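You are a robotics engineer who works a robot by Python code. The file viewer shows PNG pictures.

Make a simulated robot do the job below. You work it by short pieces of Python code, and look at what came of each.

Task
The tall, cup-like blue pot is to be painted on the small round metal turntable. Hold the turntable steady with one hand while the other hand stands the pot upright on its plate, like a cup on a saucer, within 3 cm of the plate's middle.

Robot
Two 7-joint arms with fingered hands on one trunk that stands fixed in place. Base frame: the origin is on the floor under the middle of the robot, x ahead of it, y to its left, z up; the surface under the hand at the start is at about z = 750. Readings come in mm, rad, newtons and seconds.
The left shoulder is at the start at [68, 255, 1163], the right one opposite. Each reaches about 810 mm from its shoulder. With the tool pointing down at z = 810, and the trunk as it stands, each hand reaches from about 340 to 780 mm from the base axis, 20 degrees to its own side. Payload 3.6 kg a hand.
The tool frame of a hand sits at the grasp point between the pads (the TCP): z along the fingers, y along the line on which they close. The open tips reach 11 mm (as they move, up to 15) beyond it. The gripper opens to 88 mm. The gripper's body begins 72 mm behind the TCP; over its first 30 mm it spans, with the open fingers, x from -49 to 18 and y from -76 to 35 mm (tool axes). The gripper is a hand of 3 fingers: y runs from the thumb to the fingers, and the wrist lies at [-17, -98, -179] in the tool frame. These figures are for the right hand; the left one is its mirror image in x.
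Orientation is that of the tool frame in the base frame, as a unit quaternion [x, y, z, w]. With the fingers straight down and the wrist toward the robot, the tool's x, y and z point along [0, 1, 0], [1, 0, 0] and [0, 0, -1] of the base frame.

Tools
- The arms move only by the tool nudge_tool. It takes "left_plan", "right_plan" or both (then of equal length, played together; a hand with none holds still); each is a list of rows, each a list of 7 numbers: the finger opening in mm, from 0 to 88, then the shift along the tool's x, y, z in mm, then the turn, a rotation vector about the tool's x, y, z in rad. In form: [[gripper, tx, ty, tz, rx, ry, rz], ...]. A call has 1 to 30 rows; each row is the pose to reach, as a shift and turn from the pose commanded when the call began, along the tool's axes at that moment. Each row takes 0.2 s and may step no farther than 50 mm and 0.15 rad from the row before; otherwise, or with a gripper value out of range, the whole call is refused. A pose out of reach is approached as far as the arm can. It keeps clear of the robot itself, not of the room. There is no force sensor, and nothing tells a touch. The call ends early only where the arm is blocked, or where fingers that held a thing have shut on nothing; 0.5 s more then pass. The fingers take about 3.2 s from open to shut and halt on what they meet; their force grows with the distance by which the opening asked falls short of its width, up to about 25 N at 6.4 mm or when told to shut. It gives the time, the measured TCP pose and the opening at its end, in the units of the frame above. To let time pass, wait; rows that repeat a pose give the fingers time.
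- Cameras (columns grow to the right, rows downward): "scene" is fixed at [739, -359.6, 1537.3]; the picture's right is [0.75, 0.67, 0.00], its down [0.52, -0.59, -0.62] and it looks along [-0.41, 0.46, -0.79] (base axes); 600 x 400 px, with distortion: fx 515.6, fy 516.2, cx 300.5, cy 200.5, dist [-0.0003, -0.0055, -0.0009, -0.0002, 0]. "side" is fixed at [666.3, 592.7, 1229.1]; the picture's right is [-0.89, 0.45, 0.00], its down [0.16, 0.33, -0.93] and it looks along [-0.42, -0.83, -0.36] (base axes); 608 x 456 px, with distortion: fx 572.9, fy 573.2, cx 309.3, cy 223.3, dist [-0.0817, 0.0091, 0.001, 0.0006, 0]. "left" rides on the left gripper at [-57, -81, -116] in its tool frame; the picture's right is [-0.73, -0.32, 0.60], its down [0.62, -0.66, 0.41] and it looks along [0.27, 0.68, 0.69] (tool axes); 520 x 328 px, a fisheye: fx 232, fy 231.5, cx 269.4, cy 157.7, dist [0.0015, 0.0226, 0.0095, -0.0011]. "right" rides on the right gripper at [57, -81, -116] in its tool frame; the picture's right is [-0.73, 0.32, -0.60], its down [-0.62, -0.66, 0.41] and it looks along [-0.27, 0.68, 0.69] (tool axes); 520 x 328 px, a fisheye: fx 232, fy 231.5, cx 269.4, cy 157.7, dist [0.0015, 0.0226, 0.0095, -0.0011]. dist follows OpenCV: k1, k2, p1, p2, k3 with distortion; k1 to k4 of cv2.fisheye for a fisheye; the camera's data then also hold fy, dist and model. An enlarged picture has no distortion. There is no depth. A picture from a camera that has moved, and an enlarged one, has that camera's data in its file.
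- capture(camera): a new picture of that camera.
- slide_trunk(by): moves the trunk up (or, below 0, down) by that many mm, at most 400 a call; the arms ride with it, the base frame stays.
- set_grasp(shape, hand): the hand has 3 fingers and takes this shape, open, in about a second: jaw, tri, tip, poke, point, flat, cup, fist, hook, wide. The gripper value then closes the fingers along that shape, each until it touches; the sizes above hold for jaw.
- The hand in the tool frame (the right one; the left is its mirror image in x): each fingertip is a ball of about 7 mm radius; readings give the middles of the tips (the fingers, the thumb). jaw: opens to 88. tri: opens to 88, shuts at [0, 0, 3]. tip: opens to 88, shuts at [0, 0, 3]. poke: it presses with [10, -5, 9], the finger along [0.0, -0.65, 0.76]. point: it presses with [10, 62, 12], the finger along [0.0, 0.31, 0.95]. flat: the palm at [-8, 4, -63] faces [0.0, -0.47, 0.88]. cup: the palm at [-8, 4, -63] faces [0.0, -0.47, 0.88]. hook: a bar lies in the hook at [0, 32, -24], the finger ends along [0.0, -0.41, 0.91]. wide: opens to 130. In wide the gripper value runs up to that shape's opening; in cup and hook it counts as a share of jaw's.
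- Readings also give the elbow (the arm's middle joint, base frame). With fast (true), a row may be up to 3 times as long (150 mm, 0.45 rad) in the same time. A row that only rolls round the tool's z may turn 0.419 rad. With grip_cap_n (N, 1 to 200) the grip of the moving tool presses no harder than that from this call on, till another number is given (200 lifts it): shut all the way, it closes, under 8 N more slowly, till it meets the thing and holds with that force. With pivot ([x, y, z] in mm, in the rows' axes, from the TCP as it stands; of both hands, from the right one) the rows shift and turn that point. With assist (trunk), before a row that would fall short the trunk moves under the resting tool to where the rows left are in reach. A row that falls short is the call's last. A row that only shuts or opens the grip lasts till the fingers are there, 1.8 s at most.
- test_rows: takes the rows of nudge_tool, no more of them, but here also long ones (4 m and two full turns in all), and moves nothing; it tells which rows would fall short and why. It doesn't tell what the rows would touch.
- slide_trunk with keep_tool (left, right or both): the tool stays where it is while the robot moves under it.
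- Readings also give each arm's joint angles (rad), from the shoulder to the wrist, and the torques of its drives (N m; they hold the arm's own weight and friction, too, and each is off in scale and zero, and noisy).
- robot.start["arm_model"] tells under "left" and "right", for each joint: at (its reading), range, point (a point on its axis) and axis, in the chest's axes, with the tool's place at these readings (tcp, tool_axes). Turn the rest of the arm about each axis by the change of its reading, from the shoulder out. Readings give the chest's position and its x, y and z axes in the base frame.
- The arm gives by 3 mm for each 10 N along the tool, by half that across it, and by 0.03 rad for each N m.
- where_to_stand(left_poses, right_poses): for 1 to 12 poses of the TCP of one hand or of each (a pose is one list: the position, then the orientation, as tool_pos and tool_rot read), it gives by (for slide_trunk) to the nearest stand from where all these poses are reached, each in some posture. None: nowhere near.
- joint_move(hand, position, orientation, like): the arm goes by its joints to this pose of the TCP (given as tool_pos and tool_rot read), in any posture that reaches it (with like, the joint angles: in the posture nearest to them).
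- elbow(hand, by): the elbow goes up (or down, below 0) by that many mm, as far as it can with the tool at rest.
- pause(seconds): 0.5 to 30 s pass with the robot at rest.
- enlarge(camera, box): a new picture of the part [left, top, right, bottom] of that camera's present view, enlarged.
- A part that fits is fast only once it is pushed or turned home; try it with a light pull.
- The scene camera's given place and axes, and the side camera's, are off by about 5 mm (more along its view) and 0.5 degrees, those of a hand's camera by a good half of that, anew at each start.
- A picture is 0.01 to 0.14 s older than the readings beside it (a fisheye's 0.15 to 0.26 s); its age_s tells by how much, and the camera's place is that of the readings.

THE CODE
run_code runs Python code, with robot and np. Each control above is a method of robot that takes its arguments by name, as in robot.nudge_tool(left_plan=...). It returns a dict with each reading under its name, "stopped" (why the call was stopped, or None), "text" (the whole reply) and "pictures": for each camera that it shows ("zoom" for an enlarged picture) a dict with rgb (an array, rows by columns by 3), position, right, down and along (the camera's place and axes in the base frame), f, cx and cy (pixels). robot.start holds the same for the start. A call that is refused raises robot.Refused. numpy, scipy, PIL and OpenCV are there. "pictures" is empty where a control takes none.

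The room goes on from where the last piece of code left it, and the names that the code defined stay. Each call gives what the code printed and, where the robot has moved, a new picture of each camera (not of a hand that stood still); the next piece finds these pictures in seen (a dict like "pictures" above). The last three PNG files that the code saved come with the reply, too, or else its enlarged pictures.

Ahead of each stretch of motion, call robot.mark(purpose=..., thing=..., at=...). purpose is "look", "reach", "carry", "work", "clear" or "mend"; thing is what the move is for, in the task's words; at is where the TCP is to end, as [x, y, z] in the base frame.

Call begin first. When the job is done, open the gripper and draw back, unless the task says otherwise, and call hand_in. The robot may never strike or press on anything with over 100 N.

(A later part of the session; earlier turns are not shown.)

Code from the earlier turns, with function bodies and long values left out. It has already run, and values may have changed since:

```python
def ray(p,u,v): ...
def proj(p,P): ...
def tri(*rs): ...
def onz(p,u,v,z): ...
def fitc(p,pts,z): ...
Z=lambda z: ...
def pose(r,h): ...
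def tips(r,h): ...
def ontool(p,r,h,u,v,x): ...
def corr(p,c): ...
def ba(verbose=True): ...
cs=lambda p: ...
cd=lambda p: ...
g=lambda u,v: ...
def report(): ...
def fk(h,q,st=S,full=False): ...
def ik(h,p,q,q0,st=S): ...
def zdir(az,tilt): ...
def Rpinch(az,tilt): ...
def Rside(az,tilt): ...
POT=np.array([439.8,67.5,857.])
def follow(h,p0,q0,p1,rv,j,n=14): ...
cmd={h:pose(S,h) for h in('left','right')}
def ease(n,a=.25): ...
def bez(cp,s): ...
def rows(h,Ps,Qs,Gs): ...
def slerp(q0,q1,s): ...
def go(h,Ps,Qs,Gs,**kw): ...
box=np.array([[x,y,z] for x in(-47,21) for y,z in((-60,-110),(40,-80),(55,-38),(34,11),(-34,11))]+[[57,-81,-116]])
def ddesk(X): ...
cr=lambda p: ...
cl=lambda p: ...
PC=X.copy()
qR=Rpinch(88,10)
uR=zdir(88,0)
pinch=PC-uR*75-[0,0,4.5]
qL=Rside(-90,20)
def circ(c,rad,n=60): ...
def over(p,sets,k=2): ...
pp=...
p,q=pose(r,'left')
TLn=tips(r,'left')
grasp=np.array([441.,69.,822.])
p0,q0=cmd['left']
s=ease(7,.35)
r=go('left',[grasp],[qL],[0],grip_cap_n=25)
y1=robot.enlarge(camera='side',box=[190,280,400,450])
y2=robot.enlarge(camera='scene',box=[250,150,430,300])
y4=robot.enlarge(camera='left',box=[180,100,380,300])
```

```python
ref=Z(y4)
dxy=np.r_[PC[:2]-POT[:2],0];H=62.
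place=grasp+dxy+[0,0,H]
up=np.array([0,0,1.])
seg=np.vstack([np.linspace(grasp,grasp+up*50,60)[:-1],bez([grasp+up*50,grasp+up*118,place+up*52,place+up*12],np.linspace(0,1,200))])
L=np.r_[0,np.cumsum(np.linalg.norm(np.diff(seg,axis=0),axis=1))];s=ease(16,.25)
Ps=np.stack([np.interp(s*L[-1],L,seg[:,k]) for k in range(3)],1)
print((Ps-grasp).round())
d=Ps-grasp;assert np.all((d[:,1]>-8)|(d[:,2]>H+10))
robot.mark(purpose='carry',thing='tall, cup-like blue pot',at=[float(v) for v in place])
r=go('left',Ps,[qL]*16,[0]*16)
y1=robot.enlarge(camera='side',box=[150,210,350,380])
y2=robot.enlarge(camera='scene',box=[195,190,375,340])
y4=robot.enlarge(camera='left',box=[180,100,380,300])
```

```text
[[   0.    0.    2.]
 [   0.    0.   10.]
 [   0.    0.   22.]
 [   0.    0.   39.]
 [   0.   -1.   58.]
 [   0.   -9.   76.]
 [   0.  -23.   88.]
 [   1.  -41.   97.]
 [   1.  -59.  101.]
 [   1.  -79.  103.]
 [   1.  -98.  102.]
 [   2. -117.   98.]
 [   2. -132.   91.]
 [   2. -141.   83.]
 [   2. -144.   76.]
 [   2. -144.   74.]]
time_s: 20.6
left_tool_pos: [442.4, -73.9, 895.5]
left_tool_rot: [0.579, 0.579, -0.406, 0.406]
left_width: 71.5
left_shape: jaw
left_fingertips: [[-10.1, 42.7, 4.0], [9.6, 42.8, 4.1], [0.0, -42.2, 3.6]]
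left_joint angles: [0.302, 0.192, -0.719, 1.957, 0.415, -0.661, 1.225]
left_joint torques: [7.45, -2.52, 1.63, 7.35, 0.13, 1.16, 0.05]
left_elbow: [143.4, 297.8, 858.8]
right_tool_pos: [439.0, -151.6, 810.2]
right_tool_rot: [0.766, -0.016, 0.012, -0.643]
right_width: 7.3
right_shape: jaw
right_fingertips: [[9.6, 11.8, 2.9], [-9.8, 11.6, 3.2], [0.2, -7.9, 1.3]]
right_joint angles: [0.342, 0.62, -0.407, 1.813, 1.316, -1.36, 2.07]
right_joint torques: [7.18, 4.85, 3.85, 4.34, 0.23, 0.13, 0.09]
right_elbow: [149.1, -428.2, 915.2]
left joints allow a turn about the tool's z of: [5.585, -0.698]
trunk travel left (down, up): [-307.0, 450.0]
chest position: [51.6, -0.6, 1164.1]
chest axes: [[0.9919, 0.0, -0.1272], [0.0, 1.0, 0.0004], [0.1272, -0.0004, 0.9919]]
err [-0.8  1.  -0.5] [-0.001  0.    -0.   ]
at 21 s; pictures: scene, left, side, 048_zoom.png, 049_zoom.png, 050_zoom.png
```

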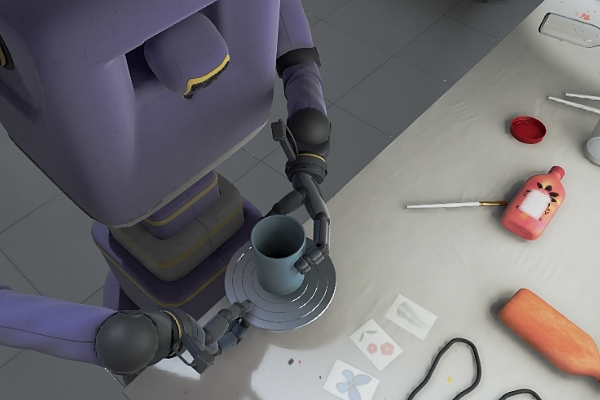

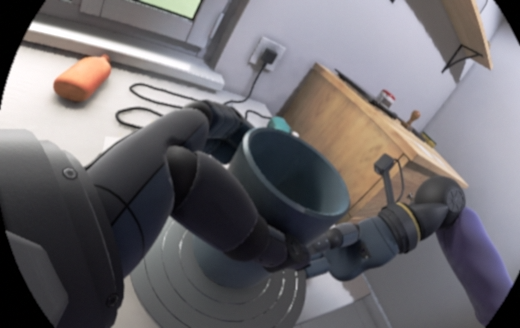

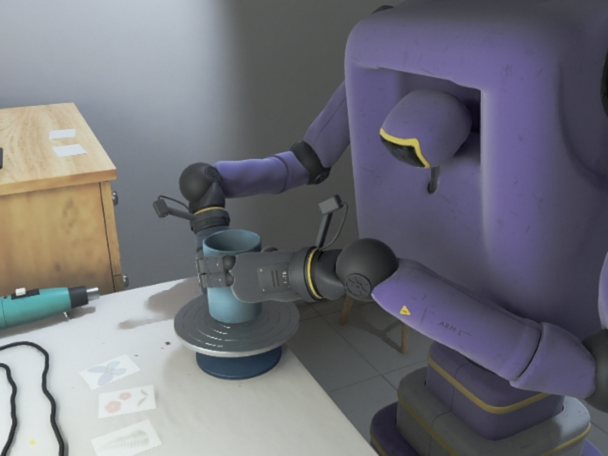

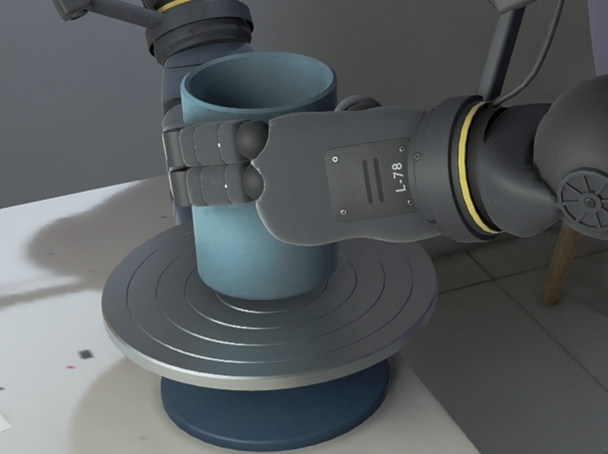

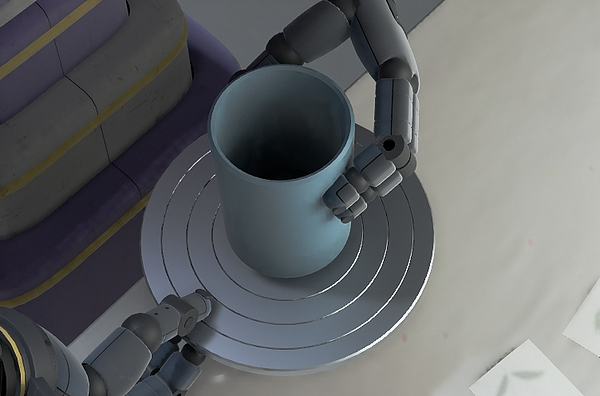

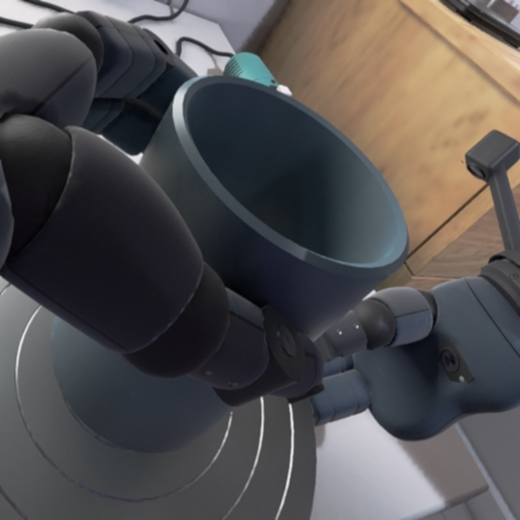

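```python
X,e=tri(ray(cd(Z(y1)),259,83),ray(cs(Z(y2)),281.5,124.5));print('rim',X,e,'off',X[:2]-PC[:2],'gap',X[2]-POT[2]-H)
assert np.linalg.norm(X[:2]-PC[:2])<6
p0,q0=cmd['left'];place=place-[0,0,.5]
robot.mark(purpose='carry',thing='tall, cup-like blue pot',at=[float(v) for v in place])
r=go('left',bez([p0,place],[.25,.55,.78,.92,1]),[qL]*5,[0]*5)
y1=robot.enlarge(camera='side',box=[150,210,350,380])
y2=robot.enlarge(camera='scene',box=[195,190,375,340])
y4=robot.enlarge(camera='left',box=[180,100,380,300])
print(proj(cd(Z(y1)),PC+[0,0,105.3]),proj(cs(Z(y2)),PC+[0,0,105.3]))
```

```text
rim [443.12786656 -76.18399511 929.18986707] [np.float64(0.3330829030396762), np.float64(0.3330829030397706)] off [1.15782118 0.22059844] gap 10.189867068272065
time_s: 21.9
left_tool_pos: [442.8, -74.4, 886.0]
left_tool_rot: [0.579, 0.579, -0.406, 0.406]
left_width: 72.2
left_shape: jaw
left_fingertips: [[-10.1, 42.7, 4.0], [9.6, 42.8, 4.1], [-0.4, -41.9, 3.3]]
left_joint angles: [0.295, 0.197, -0.726, 1.927, 0.422, -0.623, 1.211]
left_joint torques: [6.84, -3.22, 1.21, 7.16, 0.0, 1.06, 0.04]
left_elbow: [141.7, 297.4, 863.7]
right_tool_pos: [439.0, -151.6, 810.2]
right_tool_rot: [0.765, -0.015, 0.011, -0.643]
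right_width: 7.3
right_shape: jaw
right_fingertips: [[9.6, 11.8, 2.9], [-9.8, 11.6, 3.2], [0.2, -7.9, 1.3]]
right_joint angles: [0.342, 0.62, -0.407, 1.813, 1.316, -1.36, 2.07]
right_joint torques: [7.16, 5.68, 3.86, 4.5, 0.27, 0.14, 0.09]
right_elbow: [149.1, -428.2, 915.2]
left joints allow a turn about the tool's z of: [5.585, -0.698]
trunk travel left (down, up): [-307.0, 450.0]
chest position: [51.6, -0.6, 1164.1]
chest axes: [[0.9919, 0.0001, -0.1272], [0.0, 1.0, 0.0004], [0.1272, -0.0004, 0.9919]]
err [-0.4  0.5  2.5] [-0.001  0.    -0.   ]
[[262.45343066 101.20383015]] [[280.76952292 134.92107545]]
at 22 s; pictures: scene, left, side, 053_zoom.png, 054_zoom.png, 055_zoom.png
```

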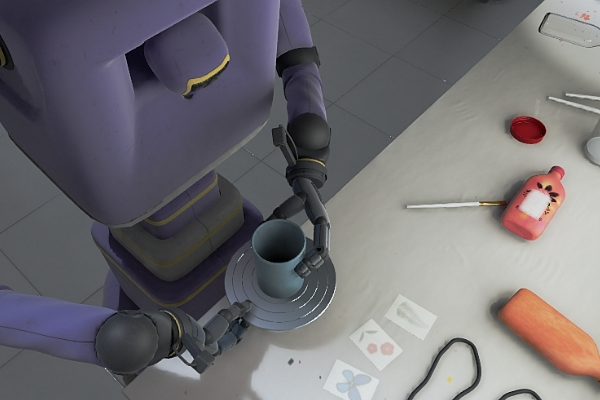

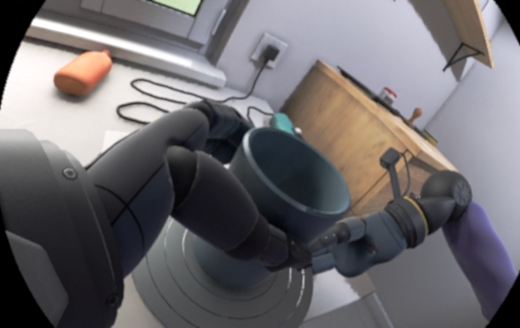

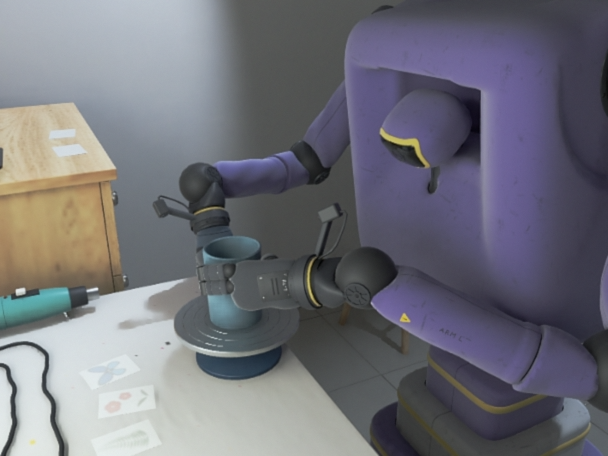

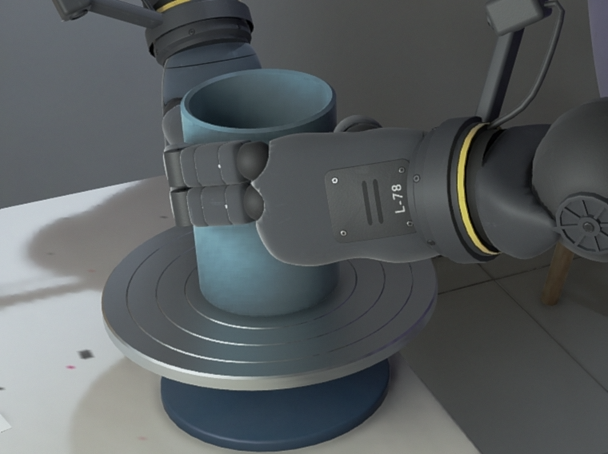

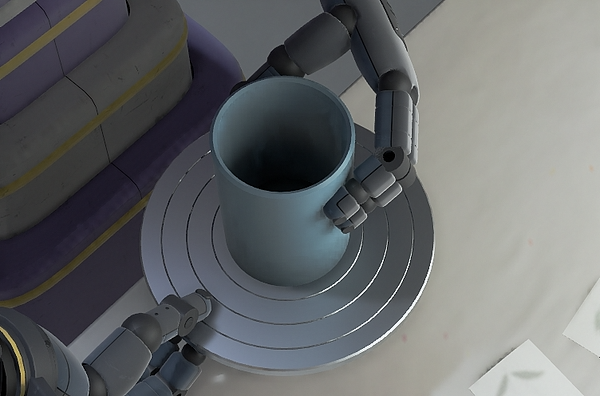

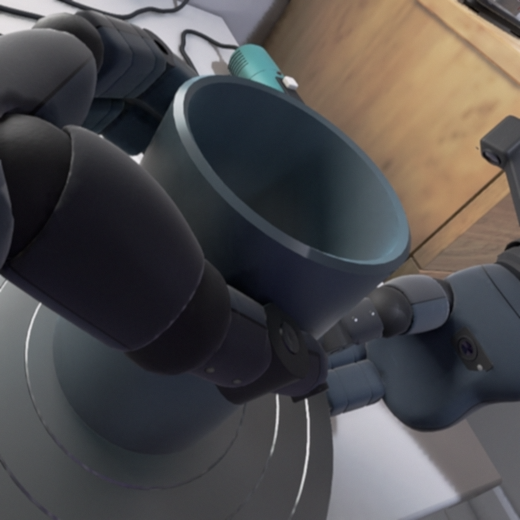

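```python
endL=place+[0,170,45]
robot.mark(purpose='clear',thing='tall, cup-like blue pot',at=[float(v) for v in endL])
Ps=[place]+list(bez([place,place+[0,90,8],endL],ease(11,.35)))
r=go('left',Ps,[qL]*12,[88]*12)
y1=robot.enlarge(camera='side',box=[150,210,350,380])
y2=robot.enlarge(camera='scene',box=[195,190,375,340])
```

```text
time_s: 25.6
left_tool_pos: [442.3, 96.2, 927.3]
left_tool_rot: [0.579, 0.579, -0.406, 0.406]
left_width: 86.4
left_shape: jaw
left_fingertips: [[-9.6, 51.1, 4.4], [9.6, 50.8, 4.3], [-0.3, -52.6, 1.2]]
left_joint angles: [0.297, 0.789, -0.574, 2.171, 0.922, -0.478, 1.196]
left_joint torques: [6.41, 3.9, 3.34, 4.81, -0.11, 0.6, -0.01]
left_elbow: [130.7, 464.5, 939.5]
right_tool_pos: [439.0, -151.6, 810.3]
right_tool_rot: [0.765, -0.015, 0.011, -0.643]
right_width: 7.4
right_shape: jaw
right_fingertips: [[9.6, 11.8, 2.9], [-9.8, 11.6, 3.2], [0.2, -7.9, 1.3]]
right_joint angles: [0.344, 0.621, -0.407, 1.815, 1.316, -1.36, 2.07]
right_joint torques: [7.55, 4.8, 3.58, 4.92, 0.43, 0.19, 0.12]
right_elbow: [149.1, -428.2, 915.2]
left joints allow a turn about the tool's z of: [0.175, -2.269]
trunk travel left (down, up): [-307.0, 450.0]
chest position: [51.8, -0.2, 1164.5]
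chest axes: [[0.9919, 0.0, -0.1273], [0.0, 1.0, -0.0001], [0.1273, 0.0001, 0.9919]]
err [-0.9  1.1 -1.2] [-0.001  0.    -0.   ]
at 26 s; pictures: scene, left, side, 058_zoom.png, 059_zoom.png
```

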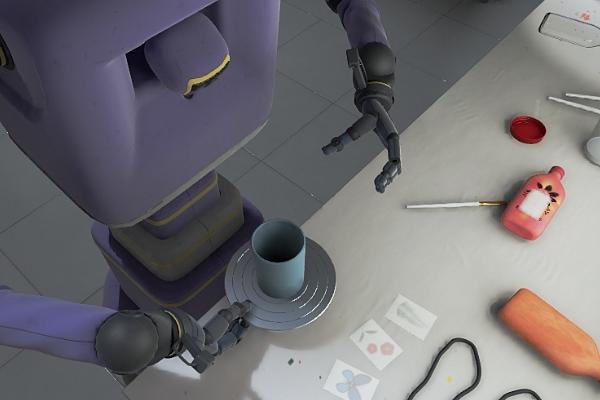

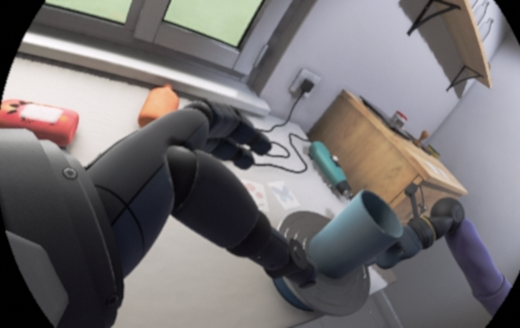

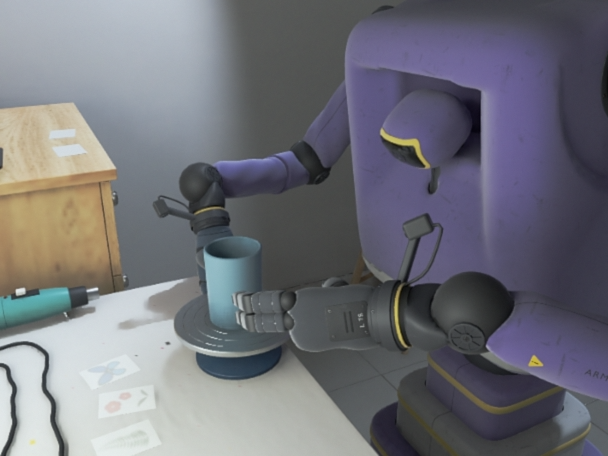

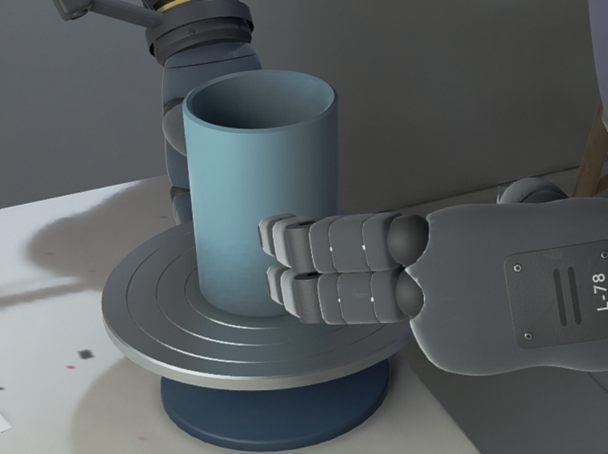

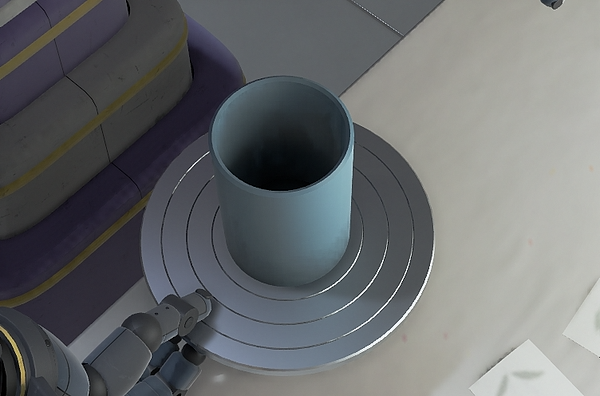

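```python
X,e=tri(ray(cd(Z(y1)),260.5,101),ray(cs(Z(y2)),282,135.5));print('rim',X,e,'off',X[:2]-PC[:2])
endR=np.array([425.,-260,880])
seg=np.vstack([np.linspace(pinch,pinch-uR*35,40)[:-1],bez([pinch-uR*35,pinch-uR*85,endR],np.linspace(0,1,100))])
L=np.r_[0,np.cumsum(np.linalg.norm(np.diff(seg,axis=0),axis=1))];s=ease(11,.35)
Ps=[pinch]+list(np.stack([np.interp(s*L[-1],L,seg[:,k]) for k in range(3)],1))
Gs=[34 if p[2]<pinch[2]+15 else 88 for p in Ps]
t=robot.test_rows(right_plan=rows('right',Ps,[qR]*12,Gs));assert 'every row is in reach' in t['text']
print(ddesk(endR+qR.apply(box)))
robot.mark(purpose='clear',thing='small round metal turntable',at=[float(v) for v in endR])
r=go('right',Ps,[qR]*12,Gs)
y1=robot.enlarge(camera='side',box=[150,210,350,380])
y2=robot.enlarge(camera='scene',box=[195,190,375,340])
```

```text
rim [442.9475117  -76.37833879 919.08160945] [np.float64(0.08014965787315155), np.float64(0.08014965787331005)] off [0.97746632 0.02625477]
85.0
time_s: 29.1
left_tool_pos: [442.4, 95.7, 927.6]
left_tool_rot: [0.579, 0.579, -0.406, 0.406]
left_width: 86.4
left_shape: jaw
left_fingertips: [[-9.6, 51.1, 4.4], [9.6, 50.8, 4.3], [-0.3, -52.6, 1.2]]
left_joint angles: [0.297, 0.789, -0.574, 2.169, 0.922, -0.478, 1.196]
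left_joint torques: [6.2, 4.05, 3.58, 4.79, -0.05, 0.57, 0.03]
left_elbow: [130.7, 464.5, 939.5]
right_tool_pos: [424.2, -261.2, 881.0]
right_tool_rot: [0.766, -0.016, 0.012, -0.642]
right_width: 81.3
right_shape: jaw
right_fingertips: [[10.5, 50.6, 4.2], [-9.6, 50.9, 4.5], [-0.6, -51.3, 0.3]]
right_joint angles: [0.255, 0.888, -0.15, 1.888, 1.613, -1.473, 1.995]
right_joint torques: [6.99, 8.32, 4.3, 3.76, 0.6, 0.17, 0.07]
right_elbow: [121.5, -495.8, 966.3]
right joints allow a turn about the tool's z of: [1.92, -4.189]
trunk travel left (down, up): [-307.0, 450.0]
chest position: [51.7, -0.7, 1164.5]
chest axes: [[0.9919, 0.0, -0.1272], [0.0, 1.0, 0.0003], [0.1272, -0.0003, 0.9919]]
err [-0.8 -1.2  1. ] [-0.001  0.002 -0.005]
at 29 s; pictures: scene, right, side, 063_zoom.png, 064_zoom.png
```

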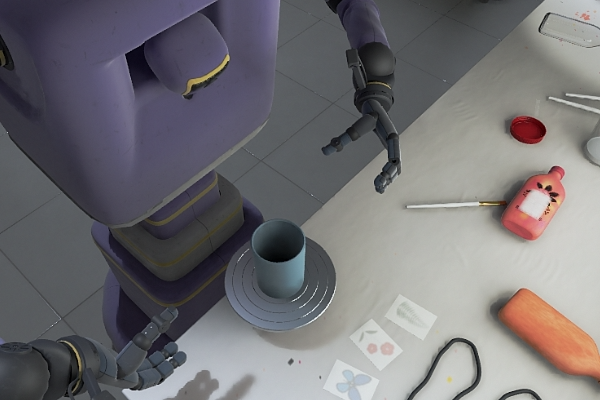

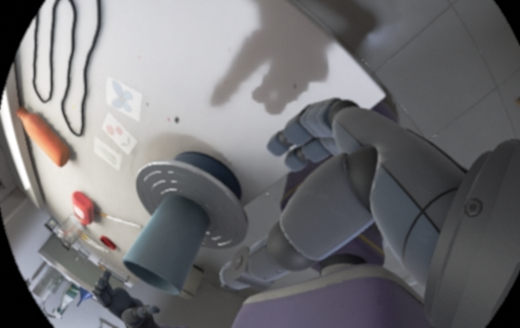

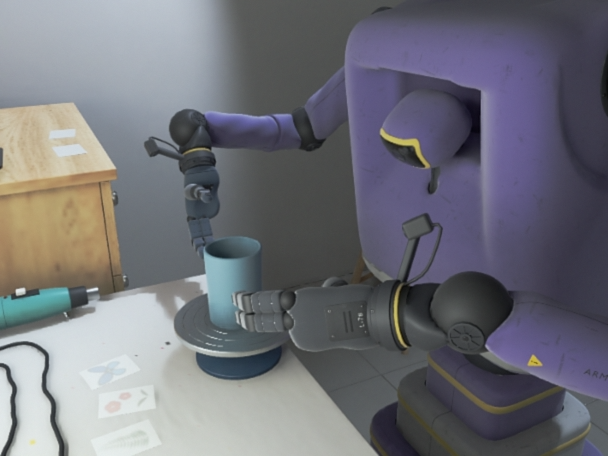

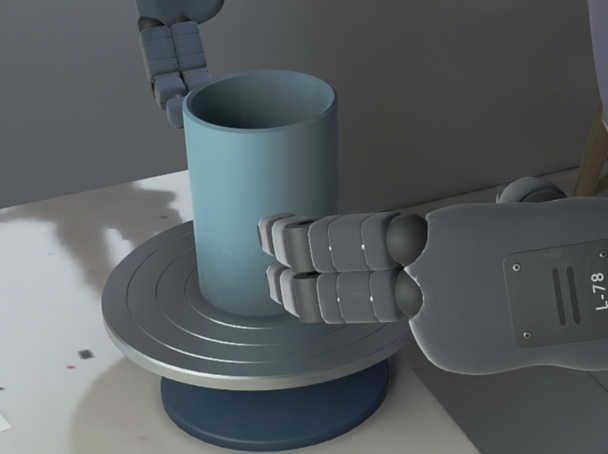

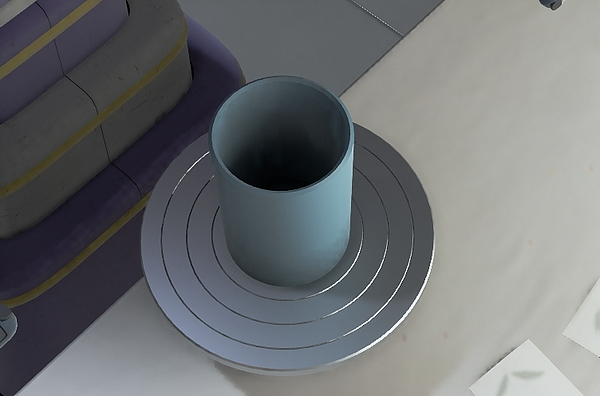

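Request:
hand_in()

```text
Handed in.
```

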